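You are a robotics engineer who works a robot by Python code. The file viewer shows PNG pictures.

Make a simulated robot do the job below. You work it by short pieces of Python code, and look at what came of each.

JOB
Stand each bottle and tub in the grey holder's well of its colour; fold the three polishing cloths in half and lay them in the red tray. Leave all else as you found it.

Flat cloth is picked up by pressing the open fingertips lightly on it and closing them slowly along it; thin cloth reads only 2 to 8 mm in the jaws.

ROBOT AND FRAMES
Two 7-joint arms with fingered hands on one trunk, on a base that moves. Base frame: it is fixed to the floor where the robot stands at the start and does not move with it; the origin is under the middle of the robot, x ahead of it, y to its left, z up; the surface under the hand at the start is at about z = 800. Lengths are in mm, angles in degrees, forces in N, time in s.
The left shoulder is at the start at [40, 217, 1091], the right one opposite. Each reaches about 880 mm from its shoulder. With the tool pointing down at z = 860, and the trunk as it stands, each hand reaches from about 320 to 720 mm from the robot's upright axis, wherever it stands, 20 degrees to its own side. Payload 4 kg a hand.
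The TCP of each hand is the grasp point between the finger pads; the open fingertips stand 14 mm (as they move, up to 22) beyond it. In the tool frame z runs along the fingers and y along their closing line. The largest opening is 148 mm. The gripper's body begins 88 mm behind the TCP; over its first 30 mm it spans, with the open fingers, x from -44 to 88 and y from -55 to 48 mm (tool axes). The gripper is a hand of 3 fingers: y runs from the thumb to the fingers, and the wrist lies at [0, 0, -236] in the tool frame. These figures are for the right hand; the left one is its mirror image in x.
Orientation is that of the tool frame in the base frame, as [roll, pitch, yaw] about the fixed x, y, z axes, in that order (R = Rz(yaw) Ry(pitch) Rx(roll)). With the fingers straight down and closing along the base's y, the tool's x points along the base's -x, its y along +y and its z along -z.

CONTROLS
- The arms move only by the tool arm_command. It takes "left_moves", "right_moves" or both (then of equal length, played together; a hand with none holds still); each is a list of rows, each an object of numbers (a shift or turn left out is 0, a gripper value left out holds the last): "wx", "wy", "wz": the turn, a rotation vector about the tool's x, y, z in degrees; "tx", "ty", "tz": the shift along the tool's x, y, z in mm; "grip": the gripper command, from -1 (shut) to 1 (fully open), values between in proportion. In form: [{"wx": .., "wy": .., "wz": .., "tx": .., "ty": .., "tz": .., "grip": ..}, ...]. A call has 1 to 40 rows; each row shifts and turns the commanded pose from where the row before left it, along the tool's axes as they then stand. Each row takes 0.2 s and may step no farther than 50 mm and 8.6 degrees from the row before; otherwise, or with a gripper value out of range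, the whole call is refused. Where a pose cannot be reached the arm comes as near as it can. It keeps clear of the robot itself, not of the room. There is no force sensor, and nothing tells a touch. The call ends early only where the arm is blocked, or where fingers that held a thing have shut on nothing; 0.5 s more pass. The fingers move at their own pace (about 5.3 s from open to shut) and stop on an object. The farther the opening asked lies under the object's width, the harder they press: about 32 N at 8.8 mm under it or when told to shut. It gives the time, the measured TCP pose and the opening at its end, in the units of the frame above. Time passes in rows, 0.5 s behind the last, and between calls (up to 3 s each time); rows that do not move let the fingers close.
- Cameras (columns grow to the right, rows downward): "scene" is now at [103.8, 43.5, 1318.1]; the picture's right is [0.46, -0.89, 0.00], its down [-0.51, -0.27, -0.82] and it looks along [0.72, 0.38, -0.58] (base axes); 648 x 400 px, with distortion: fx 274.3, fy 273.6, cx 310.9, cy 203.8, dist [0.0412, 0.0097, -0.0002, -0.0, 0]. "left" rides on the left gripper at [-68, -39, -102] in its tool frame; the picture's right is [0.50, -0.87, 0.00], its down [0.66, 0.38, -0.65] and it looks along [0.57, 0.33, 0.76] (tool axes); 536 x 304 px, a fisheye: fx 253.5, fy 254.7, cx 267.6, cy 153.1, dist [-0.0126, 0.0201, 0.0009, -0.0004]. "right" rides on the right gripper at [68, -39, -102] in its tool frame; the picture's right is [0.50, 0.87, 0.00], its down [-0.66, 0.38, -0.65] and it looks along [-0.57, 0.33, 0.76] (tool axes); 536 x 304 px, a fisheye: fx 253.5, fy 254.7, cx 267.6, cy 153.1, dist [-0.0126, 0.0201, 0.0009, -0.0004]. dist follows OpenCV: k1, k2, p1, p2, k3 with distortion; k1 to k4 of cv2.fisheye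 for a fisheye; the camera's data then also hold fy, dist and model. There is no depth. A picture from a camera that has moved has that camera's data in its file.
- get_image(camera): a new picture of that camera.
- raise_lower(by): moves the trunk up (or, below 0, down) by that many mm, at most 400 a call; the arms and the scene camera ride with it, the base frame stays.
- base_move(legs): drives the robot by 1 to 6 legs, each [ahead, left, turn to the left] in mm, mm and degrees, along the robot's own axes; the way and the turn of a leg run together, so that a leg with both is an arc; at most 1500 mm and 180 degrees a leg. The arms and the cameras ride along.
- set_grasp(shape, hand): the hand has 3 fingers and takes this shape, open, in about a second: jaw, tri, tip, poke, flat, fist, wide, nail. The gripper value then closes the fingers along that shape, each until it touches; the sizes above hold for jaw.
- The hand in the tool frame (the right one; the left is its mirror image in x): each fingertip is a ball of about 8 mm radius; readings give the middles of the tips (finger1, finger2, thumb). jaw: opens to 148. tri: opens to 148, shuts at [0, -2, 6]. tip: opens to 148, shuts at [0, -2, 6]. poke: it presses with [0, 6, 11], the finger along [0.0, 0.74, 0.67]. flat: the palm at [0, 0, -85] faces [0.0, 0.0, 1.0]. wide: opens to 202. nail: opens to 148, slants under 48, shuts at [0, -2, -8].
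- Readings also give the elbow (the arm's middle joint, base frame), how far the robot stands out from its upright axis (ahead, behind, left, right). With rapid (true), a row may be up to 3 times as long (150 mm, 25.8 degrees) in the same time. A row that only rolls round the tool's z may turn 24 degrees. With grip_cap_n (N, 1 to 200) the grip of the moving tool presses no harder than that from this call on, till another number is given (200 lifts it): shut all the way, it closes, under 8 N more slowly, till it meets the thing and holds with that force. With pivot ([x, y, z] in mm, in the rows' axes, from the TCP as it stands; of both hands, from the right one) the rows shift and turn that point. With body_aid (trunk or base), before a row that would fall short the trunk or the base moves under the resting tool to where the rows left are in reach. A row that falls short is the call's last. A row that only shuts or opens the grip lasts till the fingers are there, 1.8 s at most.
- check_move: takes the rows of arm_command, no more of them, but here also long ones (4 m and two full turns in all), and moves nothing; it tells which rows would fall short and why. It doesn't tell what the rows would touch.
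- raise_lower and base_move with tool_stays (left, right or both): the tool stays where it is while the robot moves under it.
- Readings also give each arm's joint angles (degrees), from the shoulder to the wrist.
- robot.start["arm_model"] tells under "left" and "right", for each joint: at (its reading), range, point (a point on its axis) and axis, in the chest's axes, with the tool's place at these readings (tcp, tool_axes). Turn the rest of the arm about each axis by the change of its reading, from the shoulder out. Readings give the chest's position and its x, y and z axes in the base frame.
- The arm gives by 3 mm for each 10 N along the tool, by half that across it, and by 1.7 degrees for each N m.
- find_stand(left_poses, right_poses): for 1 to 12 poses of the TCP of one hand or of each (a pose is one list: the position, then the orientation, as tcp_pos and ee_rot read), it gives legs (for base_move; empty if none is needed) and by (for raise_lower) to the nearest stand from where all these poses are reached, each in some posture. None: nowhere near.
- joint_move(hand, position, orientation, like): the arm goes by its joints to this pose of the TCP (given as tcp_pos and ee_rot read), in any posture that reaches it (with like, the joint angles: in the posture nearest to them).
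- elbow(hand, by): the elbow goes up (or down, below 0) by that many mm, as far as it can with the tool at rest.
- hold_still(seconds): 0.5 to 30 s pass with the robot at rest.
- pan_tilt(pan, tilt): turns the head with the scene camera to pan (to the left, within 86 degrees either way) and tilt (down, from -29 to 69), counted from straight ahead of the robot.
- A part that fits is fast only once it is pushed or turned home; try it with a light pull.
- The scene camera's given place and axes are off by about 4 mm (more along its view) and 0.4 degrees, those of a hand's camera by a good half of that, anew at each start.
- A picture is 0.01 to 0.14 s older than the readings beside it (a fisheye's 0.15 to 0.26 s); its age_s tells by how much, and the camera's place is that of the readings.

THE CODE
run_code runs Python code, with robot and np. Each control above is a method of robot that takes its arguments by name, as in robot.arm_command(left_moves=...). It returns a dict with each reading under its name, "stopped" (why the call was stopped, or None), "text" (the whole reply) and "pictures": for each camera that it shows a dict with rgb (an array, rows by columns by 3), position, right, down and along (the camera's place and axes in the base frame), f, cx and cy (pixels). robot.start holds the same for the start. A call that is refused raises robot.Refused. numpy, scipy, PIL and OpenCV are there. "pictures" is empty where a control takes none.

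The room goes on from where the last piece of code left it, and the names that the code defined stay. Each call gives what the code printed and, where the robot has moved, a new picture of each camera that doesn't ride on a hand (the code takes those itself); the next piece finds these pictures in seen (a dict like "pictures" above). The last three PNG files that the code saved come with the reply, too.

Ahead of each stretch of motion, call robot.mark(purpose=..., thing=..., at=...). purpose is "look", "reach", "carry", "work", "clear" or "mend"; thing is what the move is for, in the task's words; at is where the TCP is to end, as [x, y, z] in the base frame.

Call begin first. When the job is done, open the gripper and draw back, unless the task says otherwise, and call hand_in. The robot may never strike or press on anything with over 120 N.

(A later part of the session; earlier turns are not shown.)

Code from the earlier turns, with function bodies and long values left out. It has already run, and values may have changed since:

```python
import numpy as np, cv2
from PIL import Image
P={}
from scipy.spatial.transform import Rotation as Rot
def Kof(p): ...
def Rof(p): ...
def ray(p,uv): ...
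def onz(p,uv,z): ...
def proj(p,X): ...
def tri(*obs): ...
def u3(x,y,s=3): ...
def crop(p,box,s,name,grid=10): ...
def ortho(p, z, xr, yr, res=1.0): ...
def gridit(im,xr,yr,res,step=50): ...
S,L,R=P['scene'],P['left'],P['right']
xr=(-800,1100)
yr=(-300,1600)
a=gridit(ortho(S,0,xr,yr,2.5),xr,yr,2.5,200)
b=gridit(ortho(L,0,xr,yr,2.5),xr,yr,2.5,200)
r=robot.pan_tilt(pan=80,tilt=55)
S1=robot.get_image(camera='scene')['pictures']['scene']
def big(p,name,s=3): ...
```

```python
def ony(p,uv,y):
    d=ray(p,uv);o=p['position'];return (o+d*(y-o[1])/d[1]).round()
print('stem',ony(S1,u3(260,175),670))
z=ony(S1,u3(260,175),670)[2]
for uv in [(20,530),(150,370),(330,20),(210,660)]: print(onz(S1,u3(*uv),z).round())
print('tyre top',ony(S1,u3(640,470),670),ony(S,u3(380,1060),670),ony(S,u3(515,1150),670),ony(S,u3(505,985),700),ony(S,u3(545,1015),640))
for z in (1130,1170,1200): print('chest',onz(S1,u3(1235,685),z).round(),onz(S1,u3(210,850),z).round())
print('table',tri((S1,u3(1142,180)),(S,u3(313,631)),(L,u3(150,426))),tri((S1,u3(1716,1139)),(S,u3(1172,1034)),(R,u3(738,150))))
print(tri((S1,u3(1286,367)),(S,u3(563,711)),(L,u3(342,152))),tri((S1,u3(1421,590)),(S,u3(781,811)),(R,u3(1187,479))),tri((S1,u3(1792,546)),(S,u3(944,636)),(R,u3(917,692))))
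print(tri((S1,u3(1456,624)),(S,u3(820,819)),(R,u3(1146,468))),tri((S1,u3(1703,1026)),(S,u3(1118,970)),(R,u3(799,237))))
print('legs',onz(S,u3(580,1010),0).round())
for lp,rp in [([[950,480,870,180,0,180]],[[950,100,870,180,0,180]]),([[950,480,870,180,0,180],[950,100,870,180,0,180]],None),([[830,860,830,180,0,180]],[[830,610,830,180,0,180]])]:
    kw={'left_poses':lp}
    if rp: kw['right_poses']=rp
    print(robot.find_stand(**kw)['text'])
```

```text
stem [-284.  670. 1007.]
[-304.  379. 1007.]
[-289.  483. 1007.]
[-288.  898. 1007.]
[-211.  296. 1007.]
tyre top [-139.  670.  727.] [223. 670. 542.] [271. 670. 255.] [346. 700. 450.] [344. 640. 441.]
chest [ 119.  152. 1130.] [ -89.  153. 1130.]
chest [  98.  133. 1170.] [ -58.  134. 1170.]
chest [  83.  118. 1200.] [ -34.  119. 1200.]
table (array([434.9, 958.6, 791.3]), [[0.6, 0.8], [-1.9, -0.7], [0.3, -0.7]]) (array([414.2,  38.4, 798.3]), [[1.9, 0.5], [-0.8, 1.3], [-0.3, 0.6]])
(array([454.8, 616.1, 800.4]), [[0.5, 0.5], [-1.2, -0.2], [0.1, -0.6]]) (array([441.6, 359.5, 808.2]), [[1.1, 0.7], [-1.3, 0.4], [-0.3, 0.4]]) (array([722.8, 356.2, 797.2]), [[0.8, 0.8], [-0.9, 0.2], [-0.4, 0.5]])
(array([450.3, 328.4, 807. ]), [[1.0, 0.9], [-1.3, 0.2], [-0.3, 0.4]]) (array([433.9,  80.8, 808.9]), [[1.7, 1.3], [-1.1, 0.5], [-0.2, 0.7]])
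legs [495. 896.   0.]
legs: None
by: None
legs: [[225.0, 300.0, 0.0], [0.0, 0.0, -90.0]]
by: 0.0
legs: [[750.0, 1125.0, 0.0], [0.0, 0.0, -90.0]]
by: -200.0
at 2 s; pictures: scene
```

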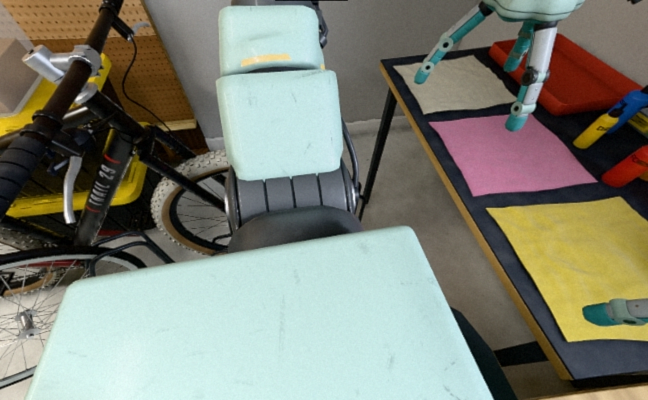

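```python
from scipy.optimize import least_squares
AM=robot.start['arm_model']
def rv(a,t):
    a=np.array(a,float);a/=np.linalg.norm(a);K=np.array([[0,-a[2],a[1]],[a[2],0,-a[0]],[-a[1],a[0],0]])
    return np.eye(3)+np.sin(t)*K+(1-np.cos(t))*K@K
def fk(h,q,full=False):
    m=AM[h];Rr=np.eye(3);t=np.zeros(3);pts=[];axs=[]
    for i in range(7):
        p=np.array(m['point'][i]);pts.append(Rr@p+t);axs.append(Rr@np.array(m['axis'][i]))
        Ri=rv(m['axis'][i],np.radians(q[i]-m['at'][i]))
        t=t+Rr@(p-Ri@p);Rr=Rr@Ri
    T=Rr@np.array(m['tcp'])+t;A=Rr@np.array(m['tool_axes']).T
    return (T,A,np.array(pts),np.array(axs)) if full else (T,A)
def ik(h,pos,Rm,q0,n=80):
    m=AM[h];rg=np.array(m['range']);q=np.array(q0,float)
    for it in range(n):
        T,A,pts,axs=fk(h,q,True)
        e=np.r_[(pos-T)/300,Rot.from_matrix(Rm@A.T).as_rotvec()]
        if np.linalg.norm(e)<5e-4: break
        J=np.vstack([np.cross(axs,T-pts).T/300,axs.T])
        w=np.clip(np.minimum(q-rg[:,0],rg[:,1]-q)/25,0.02,1)
        dq=w*(J.T@np.linalg.solve((J*w)@J.T+1e-3*np.eye(6),e))
        dq*=min(1,0.3/np.abs(dq).max())
        q=np.clip(q+np.degrees(dq),rg[:,0]+1,rg[:,1]-1)
    return q,np.linalg.norm(e[:3])*300,np.degrees(np.linalg.norm(e[3:]))
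for h in ['left','right']:
    T,A,pts,axs=fk(h,AM[h]['at'],True)
    print(h,np.linalg.norm(pts[3]-pts[1]),np.linalg.norm(pts[5]-pts[3]),np.linalg.norm(T-pts[5]))
    best=0
    for e in range(2,145,6):
        q=list(AM[h]['at']);q[3]=e;T,A,pts,axs=fk(h,q,True);print(e,int(np.linalg.norm(pts[5]-pts[1])),end='; ')
    print()
# wall
print('baseboard',onz(S,u3(300,905),0).round(),onz(S,u3(520,760),0).round(),onz(S1,u3(1100,403),0).round(),onz(S1,u3(1220,385),0).round())
print('corner',ony(S,u3(545,500),1640),ony(S1,u3(1375,135),1640),ony(S1,u3(1405,60),1640))
print('table back',onz(S,(305,157),800).round(),onz(S1,u3(1470,141),800).round())
print('holder front bottom',onz(S,(301,173),800).round(),onz(R,(168,229.7),800).round())
for z in (825,830,835,840):
    print(z,'holder top',onz(S,(300.5,165.5),z).round(),onz(S,(309,157.8),z).round(),onz(R,(163.5,243.5),z).round())
print('tray',tri((S,(235,141)),(S1,u3(1680,101))),tri((S,(265.5,178.5)),(R,(352,262)),(S1,u3(1683,309))))
print('tray bottom corner',onz(S,(266,186),800).round(),onz(S1,u3(1668,346),800).round(),onz(R,(352,256),800).round())
for z in (825,830,835): print(z,onz(S,(235,141),z).round(),onz(S1,u3(1680,101),z).round(),onz(S1,u3(1479,128),z).round(),onz(S,(265.5,178.5),z).round())
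```

```text
left 366.5083218700497 279.37297650273905 235.70411536500586
2 643; 8 645; 14 645; 20 643; 26 640; 32 635; 38 628; 44 619; 50 609; 56 597; 62 583; 68 568; 74 552; 80 534; 86 514; 92 493; 98 471; 104 448; 110 424; 116 398; 122 372; 128 345; 134 317; 140 288; 
right 366.4910776540133 279.4317447964708 235.60392611329718
2 644; 8 645; 14 645; 20 643; 26 640; 32 635; 38 628; 44 619; 50 609; 56 597; 62 583; 68 568; 74 552; 80 534; 86 514; 92 493; 98 471; 104 448; 110 424; 116 398; 122 372; 128 344; 134 316; 140 288; 
baseboard [ 417. 1496.    0.] [ 843. 1450.    0.] [ 671. 1470.    0.] [ 962. 1478.    0.]
corner [1220. 1640.  419.] [1207. 1640.  447.] [1202. 1640.  576.]
table back [1055.  566.  800.] [810. 946. 800.]
holder front bottom [922. 512. 800.] [903.  61. 800.]
825 holder top [934. 520. 825.] [1010.  523.  825.] [939.  61. 825.]
830 holder top [926. 516. 830.] [1000.  518.  830.] [928.  60. 830.]
835 holder top [917. 511. 835.] [991. 513. 835.] [918.  60. 835.]
840 holder top [909. 506. 840.] [982. 508. 840.] [907.  59. 840.]
tray (array([1011.6,  912.4,  825.3]), [[-0.7, -0.7], [-0.0, 1.5]]) (array([806.3, 602.4, 809.7]), [[-1.3, 0.2], [-0.7, 1.9], [-0.9, 2.4]])
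tray bottom corner [779. 577. 800.] [786. 578. 800.] [777. 577. 800.]
825 [1007.  904.  825.] [1019.  922.  825.] [794. 924. 825.] [788. 582. 825.]
830 [998. 896. 830.] [1008.  913.  830.] [786. 915. 830.] [781. 577. 830.]
835 [989. 887. 835.] [997. 904. 835.] [778. 906. 835.] [774. 571. 835.]
at 2 s; pictures: none, as the robot has not moved
```

```python
L2=dict(L); L2['rgb']=np.clip(255*(L['rgb']/255.)**0.5,0,255).astype(np.uint8)
crop(L2,(300,0,536,304),4,'a.png',20)
def sil(p,uv):
    d=ray(p,uv);o=p['position'];t=-(o[:2]@d[:2])/(d[:2]@d[:2]);X=o+t*d;return X.round(),round(np.hypot(*X[:2]))
for uv in [(980,60),(1000,150),(1065,90),(1110,180),(1165,270),(1235,365),(1400,620),(1420,700),(1475,620)]: print(uv,sil(L,u3(*uv)))
print('bench',tri((S,u3(1222,1148)),(R,u3(716,6))),tri((S,u3(1325,908)),(R,u3(535,302))))
W=[[950,480,870,180,0,180],[950,100,870,180,0,180],[740,90,870,180,0,180],[855,500,870,180,0,180]]
print(robot.find_stand(right_poses=W)['text'])
print(robot.find_stand(right_poses=W[1:3])['text'])
print(robot.find_stand(right_poses=[[950,330,870,180,0,180]])['text'])
print(robot.find_stand(right_poses=[[950,400,870,180,0,180]])['text'])
print(robot.find_stand(left_poses=[[950,480,870,180,0,180]])['text'])
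print(robot.find_stand(left_poses=[[590,870,805,180,0,180]],right_poses=[[590,670,805,180,0,180]])['text'])
```

```text
(980, 60) (array([ -66.,  163., -592.]), 176)
(1000, 150) (array([-53., 261.,   3.]), 266)
(1065, 90) (array([ -54.,   97., -133.]), 111)
(1110, 180) (array([-65., 156., 231.]), 169)
(1165, 270) (array([-66., 181., 474.]), 193)
(1235, 365) (array([-66., 184., 653.]), 196)
(1400, 620) (array([-66., 183., 942.]), 194)
(1420, 700) (array([-65., 196., 999.]), 207)
(1475, 620) (array([-63., 136., 968.]), 150)
bench (array([357.7,   0. , 817.4]), [[-0.3, -0.2], [-0.4, -0.2]]) (array([417.7,  -6.8, 962.1]), [[-3.2, -2.3], [-4.6, -4.4]])
legs: [[225.0, 300.0, 0.0], [0.0, 0.0, 90.0]]
by: 0.0
legs: [[225.0, 300.0, 0.0], [0.0, 0.0, 60.0]]
by: -100.0
legs: [[225.0, 300.0, 0.0], [0.0, 0.0, 90.0]]
by: 0.0
legs: [[225.0, 300.0, 0.0], [0.0, 0.0, 90.0]]
by: 0.0
legs: [[225.0, 300.0, 0.0], [0.0, 0.0, -60.0]]
by: -100.0
legs: [[150.0, 1050.0, 0.0], [0.0, 0.0, -15.0]]
by: 100.0
at 2 s; pictures: scene, a.png
```

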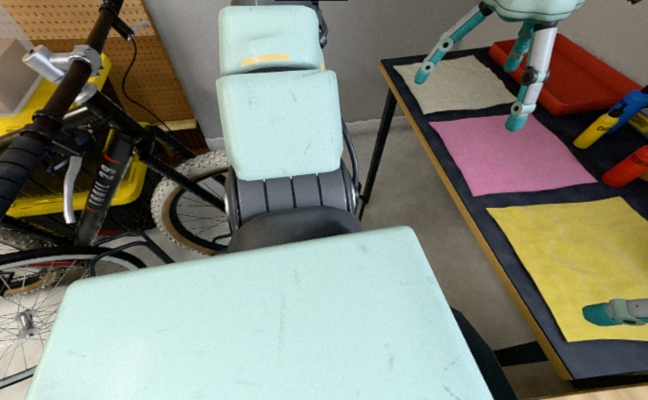

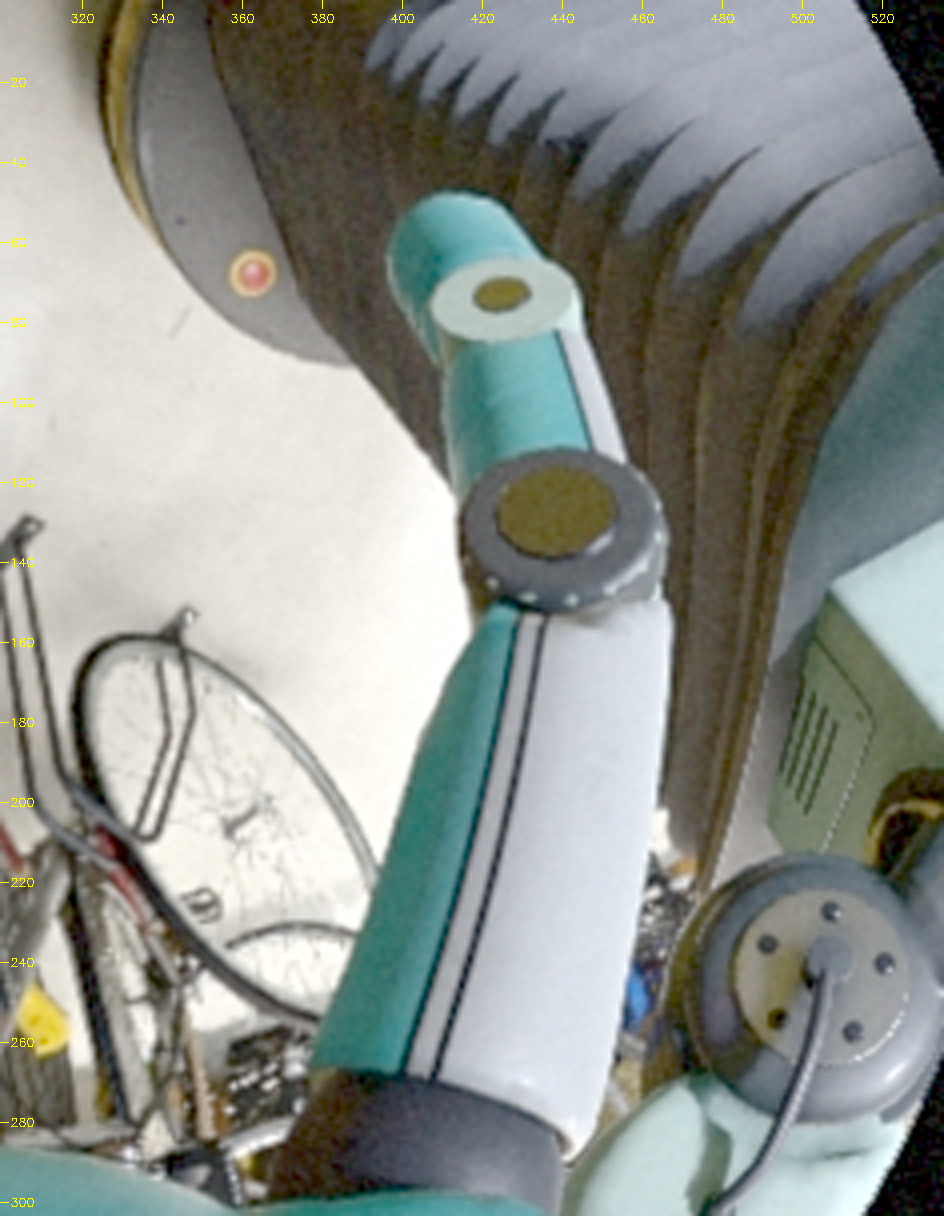

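```python
def gam(p,g=0.5):
    q=dict(p); q['rgb']=np.clip(255*(p['rgb']/255.)**g,0,255).astype(np.uint8); return q
crop(gam(S),(240,360,400,400),8,'a.png',10)
crop(gam(S1),(420,280,560,400),8,'b.png',10)
for z in (800,850,900,950,1000,1050,1100):
    print(z,[onz(S,u3(*uv),z)[:2].round().tolist() for uv in [(832,1197),(892,1169),(1005,1197)]],[onz(S1,u3(*uv),z)[:2].round().tolist() for uv in [(1352,920),(1385,940),(1480,1060),(1545,1195)]])
for x in (600,700,780,830,860,890):
  for y in (100,300):
    print(x,y,robot.find_stand(left_poses=[[x,y+250,860,180,0,180]],right_poses=[[x,y,860,180,0,180]])['text'].replace('\n',' '))
```

```text
800 [[245.0, 179.0], [271.0, 156.0], [288.0, 96.0]] [[291.0, 158.0], [304.0, 145.0], [322.0, 84.0], [319.0, 30.0]]
850 [[232.0, 166.0], [255.0, 145.0], [270.0, 91.0]] [[265.0, 150.0], [277.0, 138.0], [293.0, 83.0], [291.0, 35.0]]
900 [[218.0, 152.0], [239.0, 135.0], [252.0, 86.0]] [[240.0, 141.0], [250.0, 131.0], [264.0, 82.0], [262.0, 39.0]]
950 [[204.0, 139.0], [223.0, 124.0], [235.0, 81.0]] [[214.0, 132.0], [222.0, 124.0], [235.0, 81.0], [233.0, 44.0]]
1000 [[191.0, 126.0], [207.0, 113.0], [217.0, 76.0]] [[188.0, 124.0], [195.0, 116.0], [206.0, 80.0], [204.0, 48.0]]
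1050 [[177.0, 113.0], [190.0, 102.0], [199.0, 71.0]] [[162.0, 115.0], [168.0, 109.0], [177.0, 79.0], [175.0, 53.0]]
1100 [[163.0, 100.0], [174.0, 91.0], [181.0, 66.0]] [[136.0, 107.0], [141.0, 102.0], [148.0, 78.0], [147.0, 57.0]]
600 100 legs: [[75.0, 150.0, 0.0]] by: 0.0
600 300 legs: [[150.0, 225.0, 0.0]] by: 0.0
700 100 legs: [[150.0, 225.0, 0.0]] by: 0.0
700 300 legs: [[225.0, 300.0, 0.0]] by: -100.0
780 100 legs: [[225.0, 300.0, 0.0]] by: -100.0
780 300 legs: [[225.0, 300.0, 0.0]] by: -100.0
830 100 legs: [[225.0, 300.0, 0.0]] by: -100.0
830 300 legs: None by: None
860 100 legs: None by: None
860 300 legs: None by: None
890 100 legs: None by: None
890 300 legs: None by: None
at 2 s; pictures: scene, a.png, b.png
```

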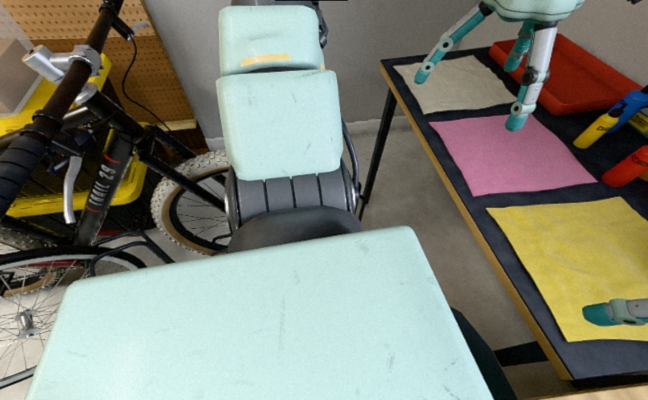

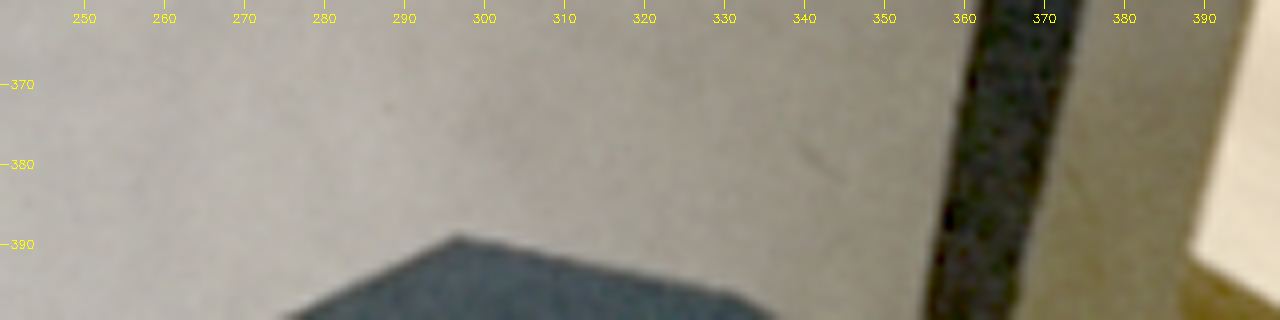

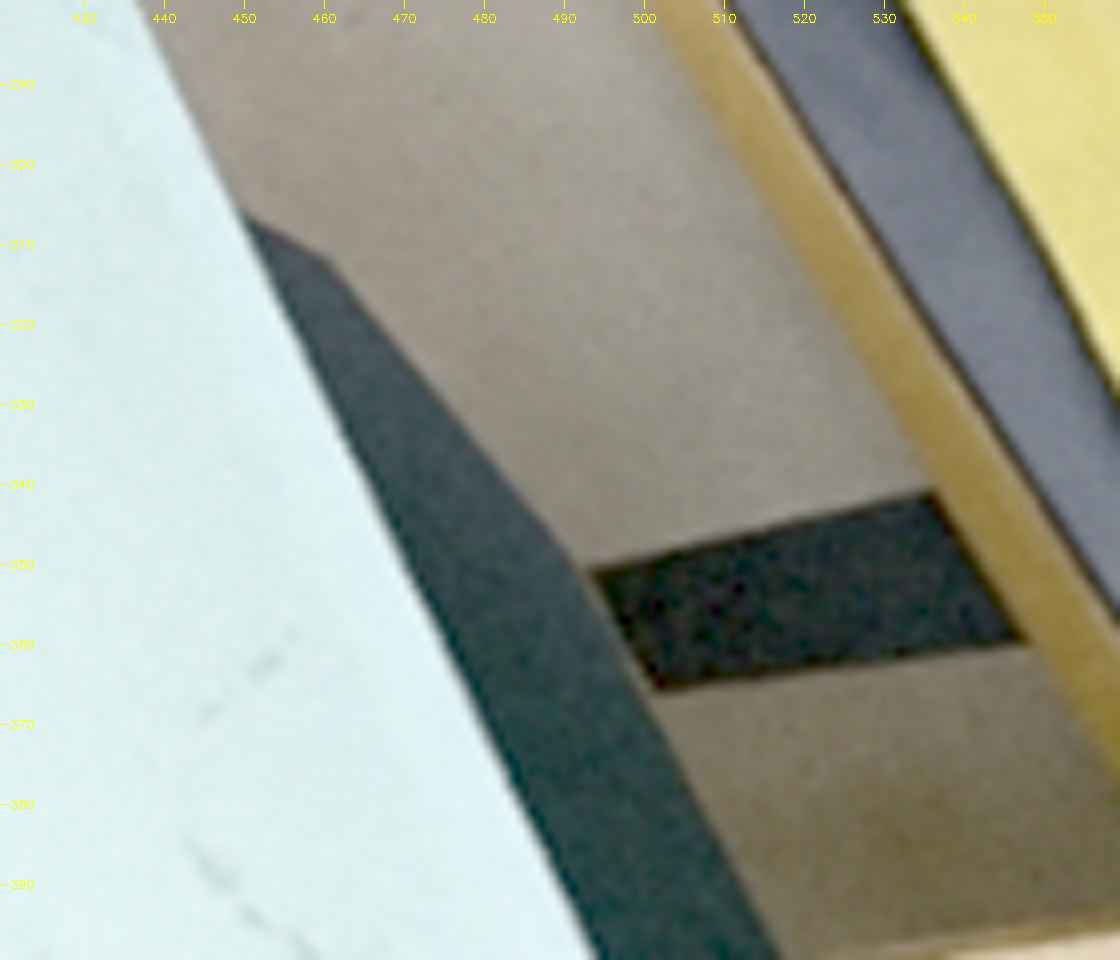

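```python
for uv in [(360,0),(400,0),(440,0),(480,0),(515,0),(535,40),(535,60),(505,110),(497,160)]:
    print(uv,ony(L,uv,150),ony(L,uv,170))
# view of plane y=155
xs=np.arange(400,-400,-1.0);zs=np.arange(1200,0,-1.0)
X,Z=np.meshgrid(xs,zs)
uv=proj(L,np.c_[X.ravel(),np.full(X.size,155),Z.ravel()]).astype(np.float32)
im=cv2.remap(gam(L)['rgb'],uv[:,0].reshape(X.shape),uv[:,1].reshape(X.shape),cv2.INTER_CUBIC)
im=gridit(im,(0,1200),(-400,400),1,100);Image.fromarray(im).save('a.png')
```

```text
(360, 0) [218. 150. 399.] [237. 170. 473.]
(400, 0) [262. 150. 690.] [277. 170. 736.]
(440, 0) [288. 150. 835.] [300. 170. 867.]
(480, 0) [306. 150. 924.] [316. 170. 947.]
(515, 0) [319. 150. 978.] [328. 170. 996.]
(535, 40) [ 287.  150. 1003.] [ 299.  170. 1018.]
(535, 60) [ 267.  150. 1004.] [ 281.  170. 1020.]
(505, 110) [177. 150. 965.] [200. 170. 984.]
(497, 160) [ 79. 150. 964.] [112. 170. 983.]
at 2 s; pictures: a.png
```

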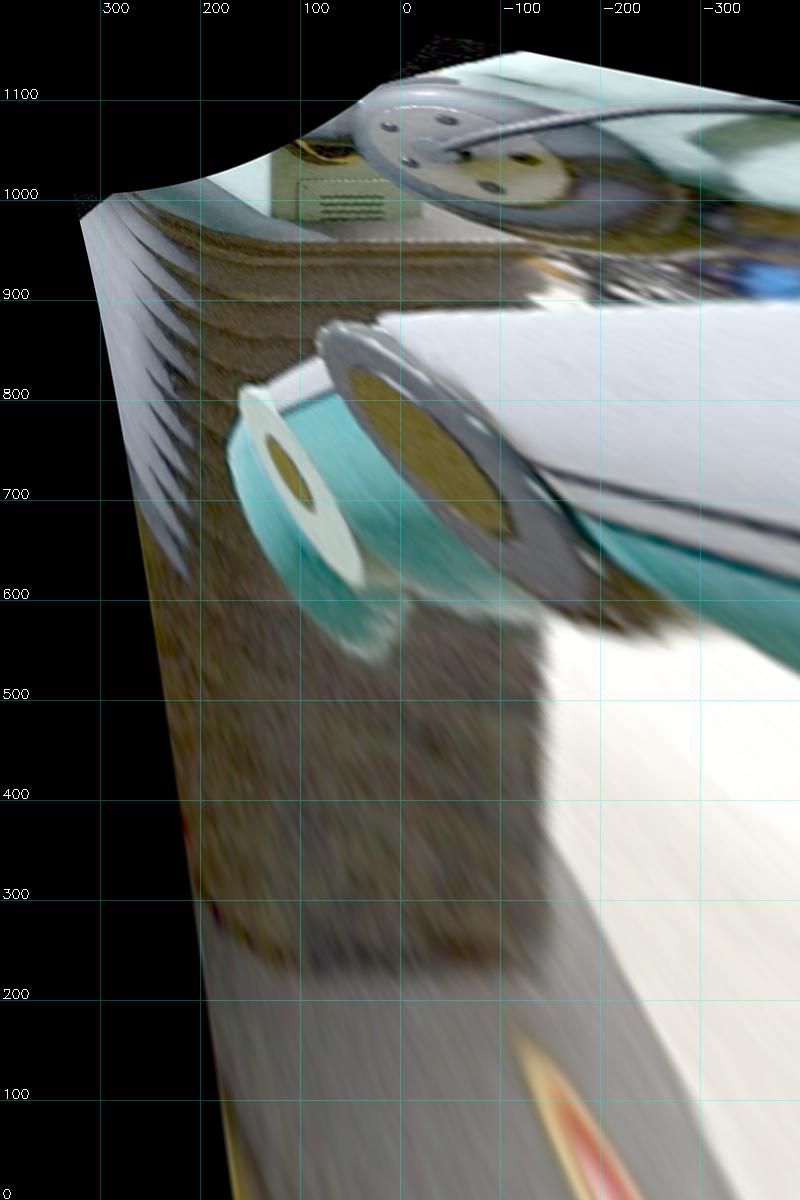

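```python
for x in (600,700,760,830,900):
    print(x,robot.find_stand(left_poses=[[x,-450,900,180,0,180]],right_poses=[[x,-850,900,180,0,180]])['text'].replace('\n',' '))
for y in (650,560,500,440):
    print(y,robot.find_stand(left_poses=[[950,y,900,180,0,90]],right_poses=[[600,y,900,180,0,90]])['text'].replace('\n',' '))
```

```text
600 legs: [[75.0, -525.0, 0.0]] by: 0.0
700 legs: [[150.0, -600.0, 0.0]] by: -100.0
760 legs: [[150.0, -600.0, 0.0]] by: -100.0
830 legs: None by: None
900 legs: None by: None
650 legs: [[750.0, 1125.0, 0.0], [0.0, 0.0, -90.0]] by: -200.0
560 legs: [[750.0, 1125.0, 0.0], [0.0, 0.0, -90.0]] by: -200.0
500 legs: None by: None
440 legs: None by: None
at 2 s; pictures: scene
```

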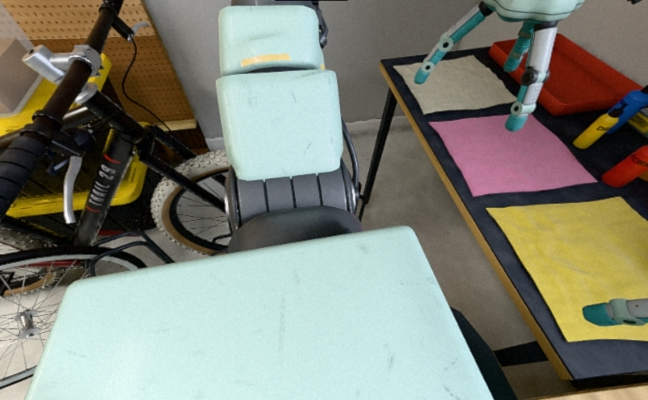

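```python
def Rz(a): return rv([0,0,1],np.radians(a))
def Rdown(yaw,tilt=0,az=0):
    # tool pointing down with yaw, then leaned so the fingers point toward azimuth az by tilt
    R0=Rot.from_euler('xyz',[180,0,yaw],degrees=True).as_matrix()
    ax=np.array([np.sin(np.radians(az)),-np.cos(np.radians(az)),0])
    return rv(ax,np.radians(tilt))@R0
def tochest(stand,pos,Rm,dz=0):
    bx,by,th=stand;Q=Rz(th)
    return Q.T@(np.array(pos,float)-[bx,by,0])-[4,2,1088+dz],Q.T@Rm
def seqik(h,stand,poses,q0=None,dz=0,steps=12,verbose=True):
    q=np.array(AM[h]['at'] if q0 is None else q0,float)
    for pos,Rm in poses:
        p1,R1=tochest(stand,pos,Rm,dz);p0,R0=fk(h,q);w=Rot.from_matrix(R1@R0.T).as_rotvec();worst=0
        for s in np.linspace(0,1,steps+1)[1:]:
            q,e,ea=ik(h,p0+(p1-p0)*s,Rot.from_rotvec(w*s).as_matrix()@R0,q);worst=max(worst,e)
        T,A,pts,_=fk(h,q,True)
        if verbose: print(h,np.round(pos),q.round().astype(int),'err',round(e,1),round(ea,1),'worst',round(worst,1),'d',int(np.linalg.norm(pts[5]-pts[1])),'elb',(Rz(stand[2])@(pts[3]+[4,2,1088+dz])+[stand[0],stand[1],0]).round())
    return q
st=(160,335,62)
seqik('right',st,[((620,450,1020),Rdown(180)),((822,140,960),Rdown(120)),((822,140,855),Rdown(120)),((950,112,900),Rdown(120)),((950,250,930),Rdown(120)),((950,480,930),Rdown(120)),((950,480,980),Rdown(120)),((738,92,865),Rdown(120))])
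st=(158,338,17)
for h,yaw,y0,y1,y2,az in [('right',180,95,675,625,35),('left',0,285,865,810,18)]:
    ps=[]
    if h=='left': ps.append(((500,500,1000),Rdown(90)))
    ps+=[((590,y0,900),Rdown(yaw)),((590,y0,812),Rdown(yaw)),((590,y1,812),Rdown(yaw)),((590,y1,980),Rdown(yaw)),((955,y2,940),Rdown(yaw,72,az)),((815,y2,835),Rdown(yaw,35,az))]
    seqik(h,st,ps)
```

```text
right [ 620  450 1020] [ 108   73  -74  127 -124  147  152] err 0.0 0.0 worst 0.0 d 351 elb [ 730.  222. 1138.]
right [822 140 960] [ 101  114  -74   95 -161  158  123] err 0.0 0.0 worst 0.1 d 481 elb [ 616.   -3. 1073.]
right [822 140 855] [ 124  120 -100   99 -163  146  130] err 0.0 0.0 worst 0.0 d 469 elb [600.  -1. 995.]
right [950 112 900] [ 126  100 -100   54 -162  136  112] err 0.0 0.0 worst 0.0 d 602 elb [ 682.   78. 1065.]
right [950 250 930] [ 138   89 -123   61 -145  131  135] err 0.0 0.0 worst 0.0 d 585 elb [ 708.  127. 1101.]
right [950 480 930] [ 111   58 -118   43 -112  111  157] err 0.0 0.0 worst 0.0 d 621 elb [ 729.  310. 1151.]
right [950 480 980] [ 116   55 -122   37 -114  119  150] err 0.0 0.0 worst 0.0 d 630 elb [ 722.  324. 1177.]
right [738  92 865] [ 115  134  -89  114 -163  153  126] err 0.0 0.0 worst 0.1 d 408 elb [524. -49. 990.]
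right [590  95 900] [  90   76  -80  130 -125  121  119] err 0.0 0.0 worst 0.0 d 337 elb [ 473. -155. 1093.]
right [590  95 812] [  77   76  -84  130 -130  105  127] err 0.1 0.0 worst 0.1 d 336 elb [ 470. -157. 1065.]
right [590 675 812] [  85  -22  -90   39 -128  106  137] err 24.2 2.1 worst 24.2 d 626 elb [ 523.  395. 1060.]
right [590 675 980] [ 105  -22  -90   32 -119  121  125] err 46.1 4.5 worst 46.1 d 635 elb [ 514.  392. 1174.]
right [955 625 940] [  79   -1  -79   39 -163   31  171] err 0.1 0.0 worst 0.1 d 626 elb [ 593.  282. 1028.]
right [815 625 835] [  87   -3  -98   53 -130   65  154] err 0.0 0.0 worst 0.0 d 604 elb [ 593.  294. 1066.]
left [ 500  500 1000] [ -65  146   88  117  -99  105 -138] err 54.4 10.0 worst 54.4 d 393 elb [ 358.  813. 1225.]
left [590 285 900] [ -65  146   77  106  -92   76 -171] err 278.0 70.6 worst 278.0 d 438 elb [ 360.  814. 1219.]
left [590 285 812] [ -65  146   66  111 -100   63 -171] err 305.7 61.7 worst 305.7 d 418 elb [ 360.  816. 1214.]
left [590 865 812] [ -65  132   54   76  -86   80 -171] err 103.4 120.7 worst 103.4 d 547 elb [ 293.  872. 1186.]
left [590 865 980] [ -55  136   49   79  -90   93 -171] err 20.7 121.0 worst 20.7 d 538 elb [ 289.  855. 1234.]
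left [955 810 940] [ -65  146   45   59 -163   30 -171] err 283.2 28.1 worst 283.2 d 590 elb [ 360.  821. 1204.]
left [815 810 835] [ -65  146    5   79 -123    4 -171] err 239.7 30.5 worst 239.7 d 538 elb [ 350.  834. 1192.]
at 2 s; pictures: none, as the robot has not moved
```

```python
print('near hoop',tri((S,u3(548,1018)),(L,u3(588,122))),'far hoop',tri((S,u3(505,987)),(L,u3(530,172))))
print('near hoop bend',tri((S,u3(415,1115)),(L,u3(645,250))))
print('foot',onz(L,u3(680,42),5).round(),onz(L,u3(600,78),5).round(),onz(L,u3(866,362),5).round(),onz(L,u3(848,368),5).round())
crop(gam(L,0.7),(160,0,330,260),5,'a.png',20)
for y in (620,650,680): print(y,ony(L,u3(821,378),y),ony(L,u3(765,275),y))
```

```text
near hoop (array([347.7, 638. , 430.6]), [[1.3, -0.0], [-0.4, 1.2]]) far hoop (array([345.8, 711.3, 438.3]), [[-1.3, -0.1], [0.5, -1.2]])
near hoop bend (array([215.3, 648.5, 475.7]), [[-0.5, -0.0], [0.2, -0.4]])
foot [340. 605.   5.] [362. 739.   5.] [-309.  637.    5.] [-304.  672.    5.]
620 [-97. 620. 334.] [ 48. 620. 283.]
650 [-155.  650.  241.] [  7. 650. 183.]
680 [-212.  680.  147.] [-34. 680.  84.]
at 2 s; pictures: a.png
```

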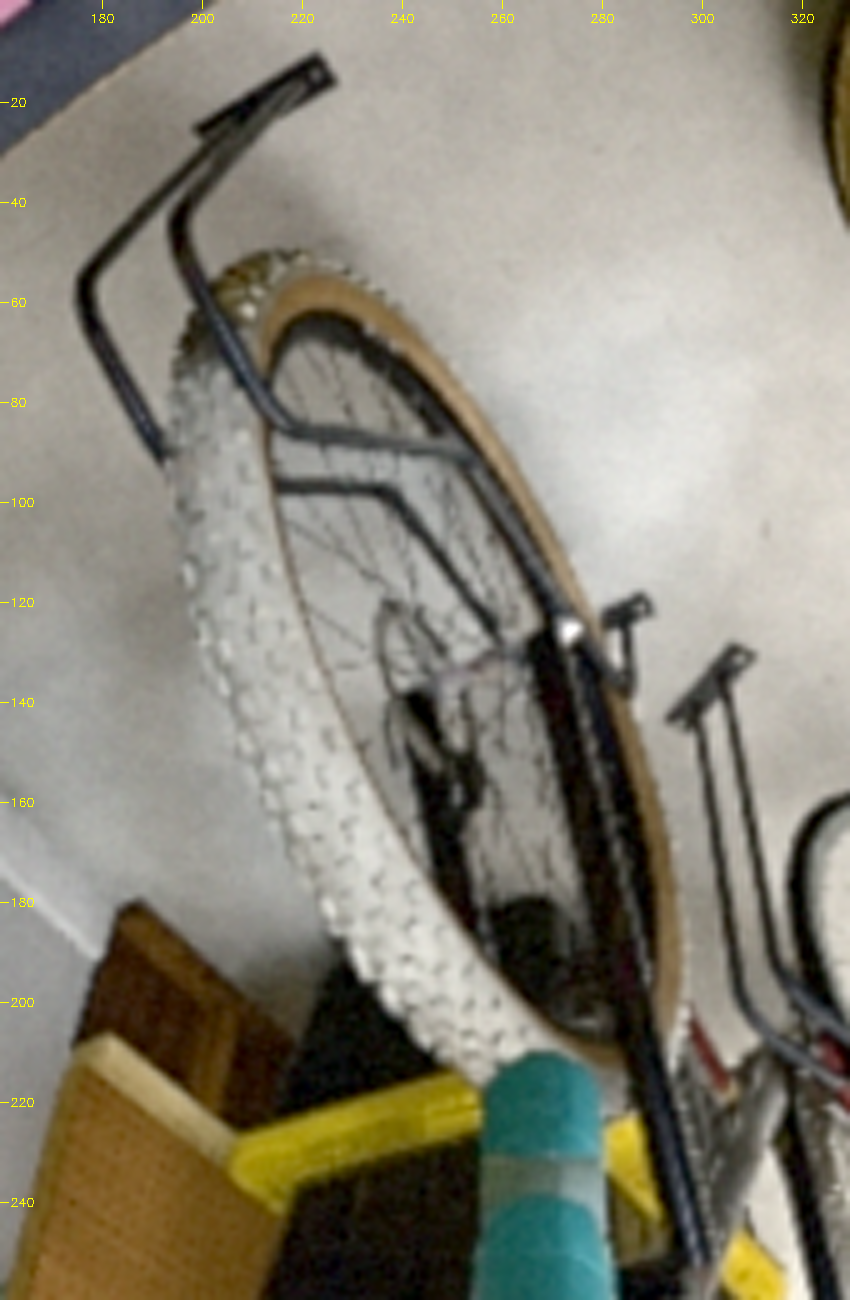

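```python
def pose_of(r): return np.array(r['robot x, y, heading'],float)
def arc(cur,tgt):
    th=tgt[2]-cur[2];d=np.array([tgt[0]-cur[0],tgt[1]-cur[1],0.]);v=Rz(-(cur[2]+th/2))@d
    v/=np.sinc(np.radians(th/2)/np.pi);return [float(v[0]),float(v[1]),float(th)]
def brief(r):
    print('t',r['clock'],'stopped',r['stopped'],'base',r['robot x, y, heading'],'chest',r['chest position'])
    for h in ('left','right'): print(' ',h,r[h+'_tcp_pos'],r[h+'_ee_rot'],'w',r[h+'_grip_width'],'q',np.round(r[h+'_joint angles']).astype(int).tolist(),'elb',r[h+'_elbow'])
robot.mark(purpose="reach",thing="the bottles and tubs",at=[293,684,1020])
r=robot.pan_tilt(pan=-60,tilt=36)
leg=arc(pose_of(r),(30,160,20));print(leg)
r=robot.base_move(legs=[leg]);brief(r)
```

```text
[58.49496359235351, 152.74762379340746, 20.2]
t 6.5 stopped None base [31.3, 158.5, 20.3] chest [34.6, 160.3, 1090.7]
  left [216.6, 645.3, 1061.3] [-179.9, -0.1, -159.7] w 148.0 q [-2, 130, 10, 115, -79, 95, -93] elb [-64.0, 646.0, 1331.0]
  right [370.0, 336.4, 1020.1] [180.0, -0.2, -159.6] w 148.0 q [104, 5, -74, 101, -120, 130, 143] elb [478.0, 88.0, 1186.0]
at 7 s; pictures: scene
```

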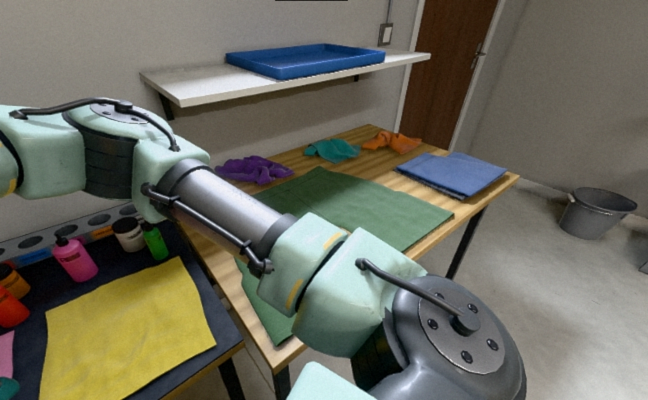

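```python
PICS={}
def snap(tag,cams=('scene','left','right')):
    out=[]
    for c in cams:
        r=robot.get_image(camera=c);p=r['pictures'][c];p['read']={k:v for k,v in r.items() if k not in('pictures','text')}
        PICS[tag+'_'+c]=p;out.append(p)
    return out
S2,L2,R2=snap('mid')
leg=arc(pose_of(r),(160,325,62));print(leg)
r=robot.base_move(legs=[leg]);brief(r);print(r['stands out'])
S3,L3,R3=snap('st1')
big(S3,'a.png');big(L3,'b.png',2);big(R3,'c.png')
```

```text
[211.10054857167233, 41.59593613556914, 41.7]
t 9.3 stopped None base [158.9, 326.1, 61.7] chest [157.3, 326.5, 1090.6]
  left [-28.0, 811.0, 1060.1] [-179.8, -0.2, -118.2] w 148.0 q [-2, 130, 10, 115, -79, 95, -93] elb [-238.0, 624.0, 1331.0]
  right [291.4, 680.9, 1019.4] [-179.9, -0.2, -118.2] w 148.0 q [104, 5, -75, 101, -120, 130, 143] elb [537.0, 565.0, 1186.0]
[470.0, 280.0, 570.0, 280.0]
at 9 s; pictures: scene, a.png, b.png, c.png
```

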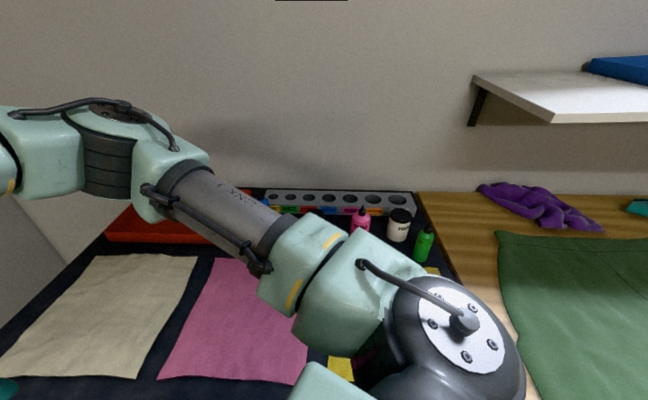

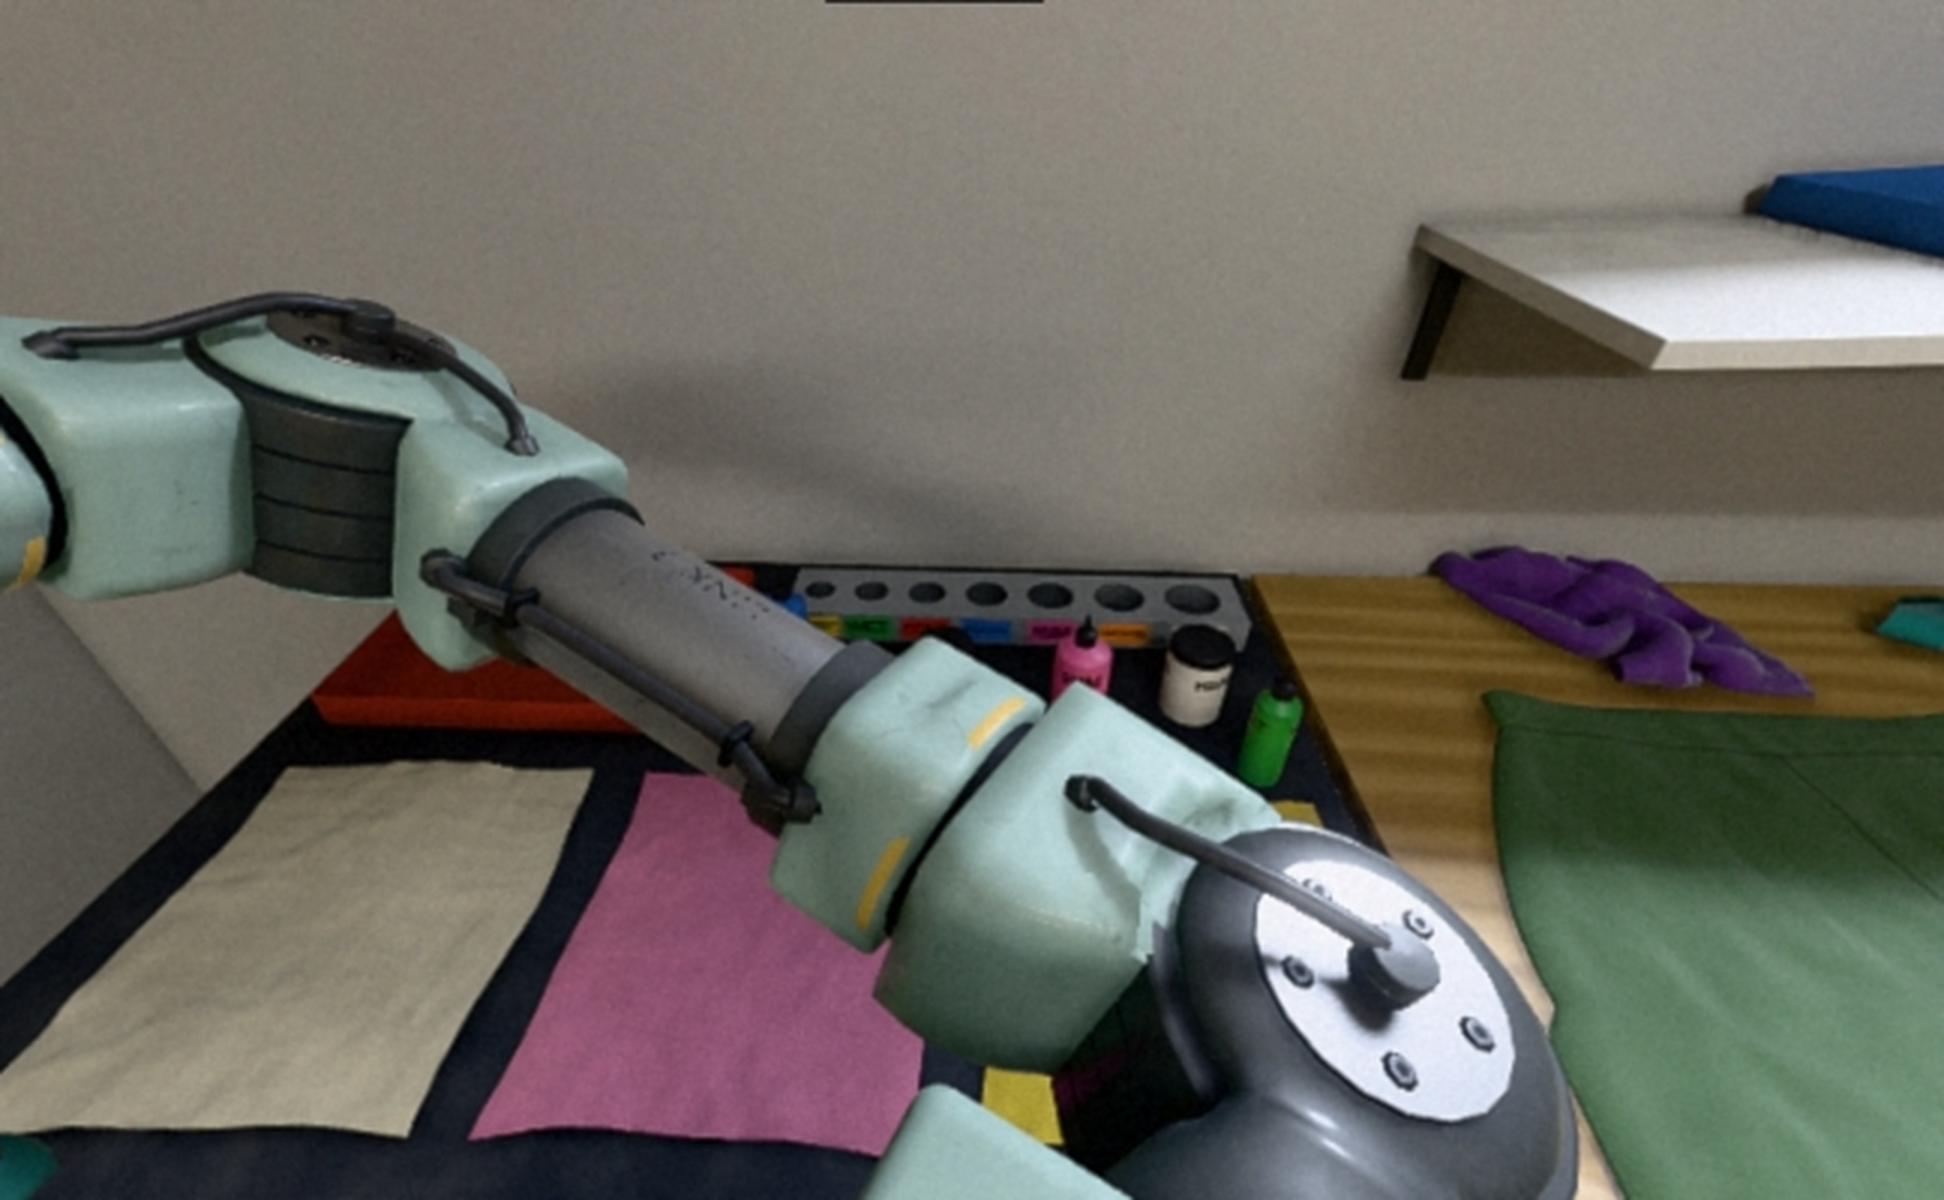

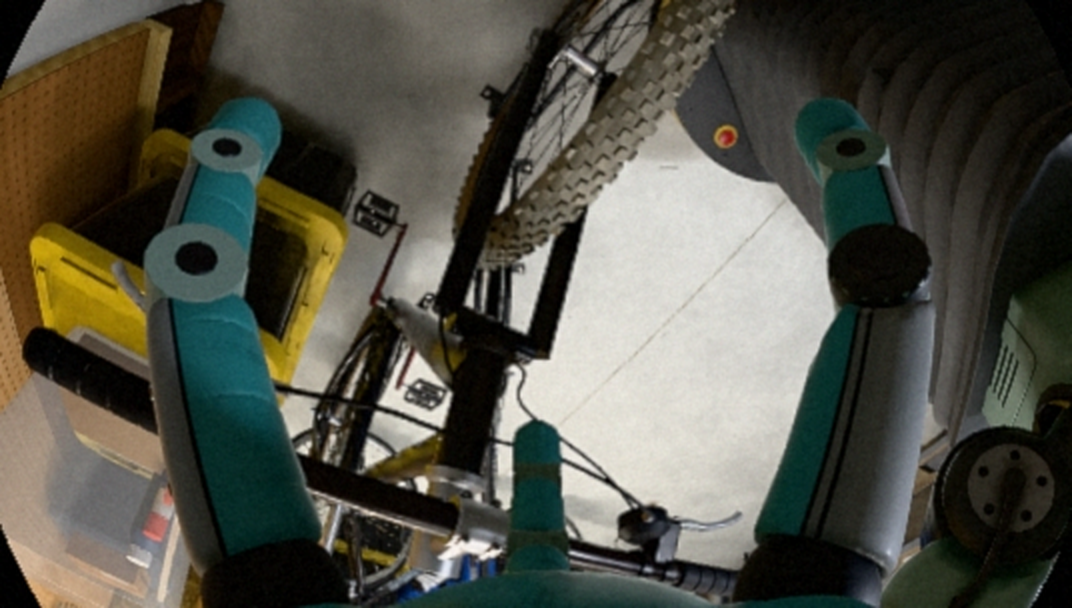

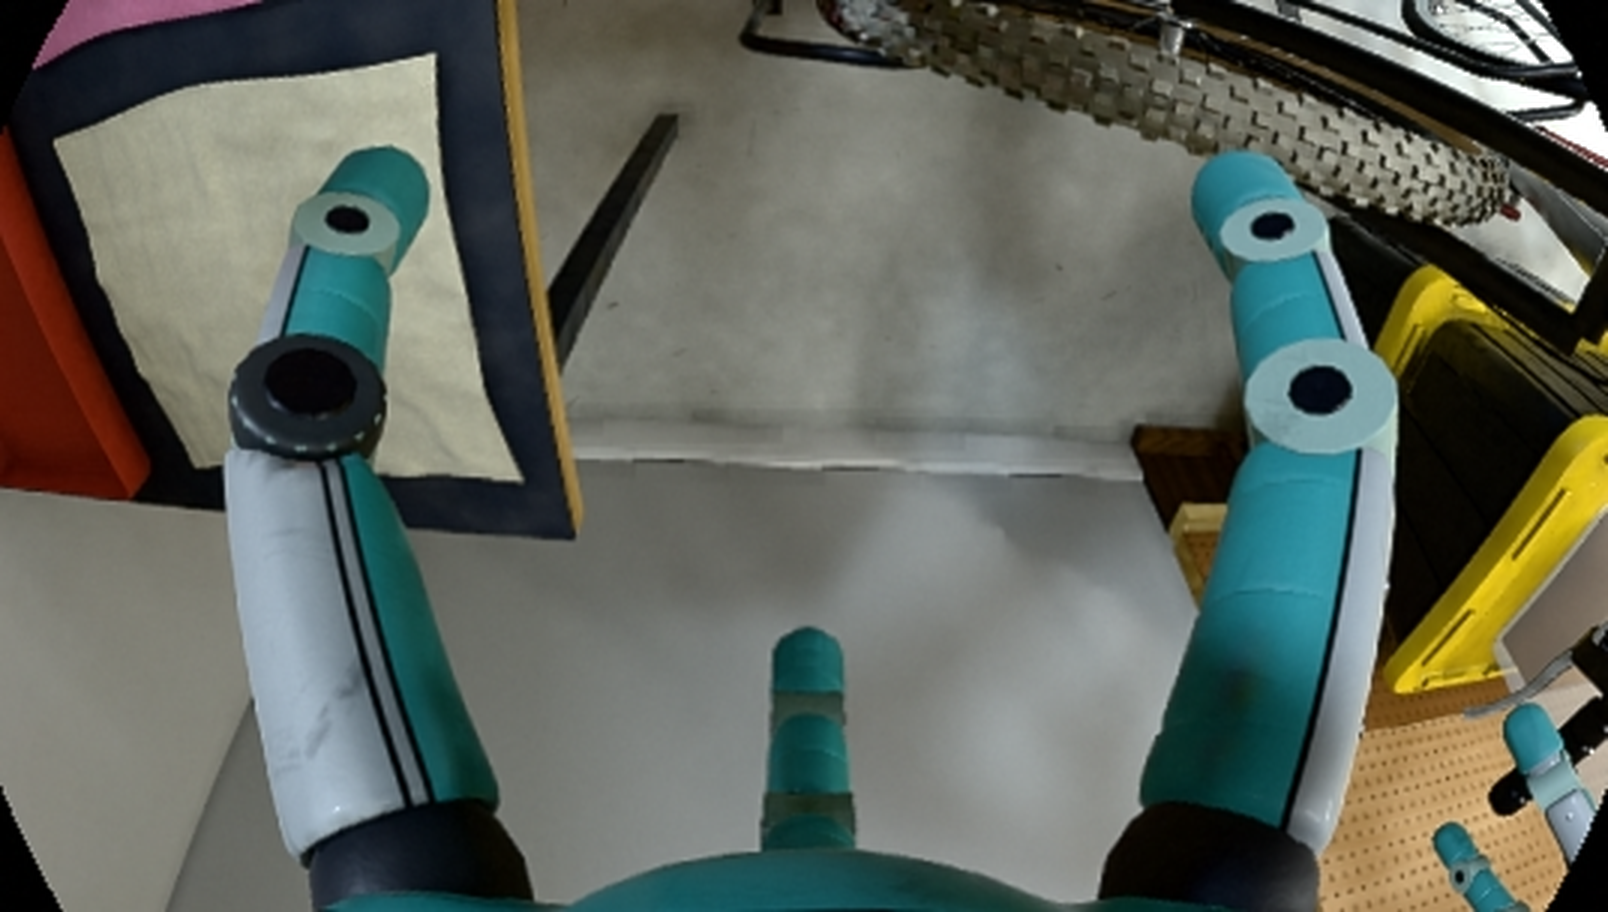

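```python
print('shelf corner',tri((S3,u3(1665,340)),(S2,(181,101))),tri((S3,u3(1422,226)),(S2,(140,72))))
from scipy.spatial.transform import Slerp
from scipy.ndimage import gaussian_filter1d
def meas(r,h): return np.array(r[h+'_tcp_pos'],float),Rot.from_euler('xyz',r[h+'_ee_rot'],degrees=True).as_matrix()
def g_of(w): return float(np.clip(w/74.-1,-1,1))
CMD={h:meas(r,h) for h in('left','right')}; GR={'left':148.,'right':148.}
def dense(start,wps,vmax=42,wmax=7.5,blend=18,v0=0.35,vend=0.3,acc=14):
    """start: {h:(p,R,w)}; wps: list of {h:(p,R,w[,])} with optional 'v'. Returns per-row poses for each hand."""
    hs=list(start);keys=[start];vs=[]
    for wp in wps:
        k={}
        for h in hs:
            pv=keys[-1][h];x=wp.get(h,pv)
            k[h]=tuple(pv[i] if x[i] is None else x[i] for i in range(3))
        keys.append(k);vs.append(wp.get('v',vmax))
    Ls=[]
    for a,b in zip(keys[:-1],keys[1:]):
        l=max(max(np.linalg.norm(np.array(b[h][0])-a[h][0]),np.degrees(Rot.from_matrix(b[h][1]@a[h][1].T).magnitude())*vmax/wmax) for h in hs)
        Ls.append(max(l,1.0))
    sk=np.r_[0,np.cumsum(Ls)];N=int(sk[-1]*2)+2;s=np.linspace(0,sk[-1],N);ds=s[1]
    def sm(A):
        if blend<=0 or len(wps)<2: return A
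        n=min(N-1,int(4*blend/ds));B=np.vstack([2*A[0]-A[n:0:-1],A,2*A[-1]-A[-2:-n-2:-1]])
        return gaussian_filter1d(B,blend/ds,axis=0,mode='nearest')[n:n+N]
    v=np.array(vs,float)[np.clip(np.searchsorted(sk,s,side='right')-1,0,len(vs)-1)]
    v[0]=min(v[0],4);v[-1]=min(v[-1],2.5)
    for i in range(1,N): v[i]=min(v[i],np.sqrt(v[i-1]**2+2*acc*ds))
    for i in range(N-2,-1,-1): v[i]=min(v[i],np.sqrt(v[i+1]**2+2*acc*0.7*ds))
    t=np.r_[0,np.cumsum(ds/(0.5*(v[1:]+v[:-1])))];n=int(np.ceil(t[-1]));si=np.interp(np.linspace(0,t[-1],n+1)[1:],t,s)
    out={}
    for h in hs:
        Pp=sm(np.stack([np.interp(s,sk,[k[h][0][j] for k in keys]) for j in range(3)],1))
        Q=Slerp(sk,Rot.from_matrix([k[h][1] for k in keys]))(np.clip(s,0,sk[-1])).as_quat()
        for i in range(1,N):
            if Q[i]@Q[i-1]<0: Q[i]*=-1
        Q=sm(Q)
        out[h]=[(np.array([np.interp(x,s,Pp[:,j]) for j in range(3)]),Rot.from_quat([np.interp(x,s,Q[:,j]) for j in range(4)]).as_matrix(),float(np.interp(x,sk,[k[h][2] for k in keys]))) for x in si]
    return out
def torows(p,Rm,seq):
    rows=[]
    for p1,R1,w in seq:
        t=Rm.T@(p1-p);wv=np.degrees(Rot.from_matrix(Rm.T@R1).as_rotvec())
        rows.append(dict(tx=float(t[0]),ty=float(t[1]),tz=float(t[2]),wx=float(wv[0]),wy=float(wv[1]),wz=float(wv[2]),grip=g_of(w)));p,Rm=p1,R1
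    return rows
LAST=r
def play(seq,check=False,**kw):
    global LAST
    rows={h+'_moves':torows(*CMD[h],seq[h]) for h in seq};n=len(next(iter(seq.values())))
    if check:
        c=robot.check_move(**{k:v[:40] for k,v in rows.items()});print(n,'rows;',c['text']);return c
    for i in range(0,n,40):
        r=robot.arm_command(**{k:v[i:i+40] for k,v in rows.items()},**kw);LAST=r
        j=min(n,i+40)-1
        for h in seq: CMD[h]=seq[h][j][:2];GR[h]=seq[h][j][2]
        if r['stopped']:
            print('STOPPED',r['stopped']);print(r['text'])
            for h in seq: CMD[h]=meas(r,h)
            break
    for h in seq:
        p,Rm=meas(r,h);print(f"t {r['clock']} {n} rows {h} at {p} off {(p-CMD[h][0]).round(1)} ang {np.degrees(Rot.from_matrix(Rm@CMD[h][1].T).as_rotvec()).round(1)} w {r[h+'_grip_width']} q {np.round(r[h+'_joint angles']).astype(int).tolist()} elb {r[h+'_elbow']} chest {r['chest position']}")
    return r
def go(h,pts,check=False,cap=None,**kw):
    wps=[]
    for x in pts:
        wp={h:(None if x[0] is None else np.array(x[0],float),x[1],x[2])}
        if len(x)>3: wp['v']=x[3]
        wps.append(wp)
    seq=dense({h:(*CMD[h],GR[h])},wps,**kw)
    return play(seq,check,**({'grip_cap_n':cap} if cap else {}))
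go('right',[((540,610,1015),Rdown(205),125),((690,320,1005),Rdown(150),90)],check=True,blend=50)
```

```text
shelf corner (array([ 768.4,  -65.5, 1148.7]), [[-1.3, 2.7], [-0.6, -2.3]]) (array([1092.8,  -68.6, 1151.3]), [[-0.3, 1.0], [-0.3, -0.9]])
18 rows; every row is in reach
right fingertips at the last pose, as now bent (base frame): [[650.0, 389.0, 1000.0], [773.0, 318.0, 1000.0], [650.0, 247.0, 1000.0]]
at 9 s; pictures: scene
```

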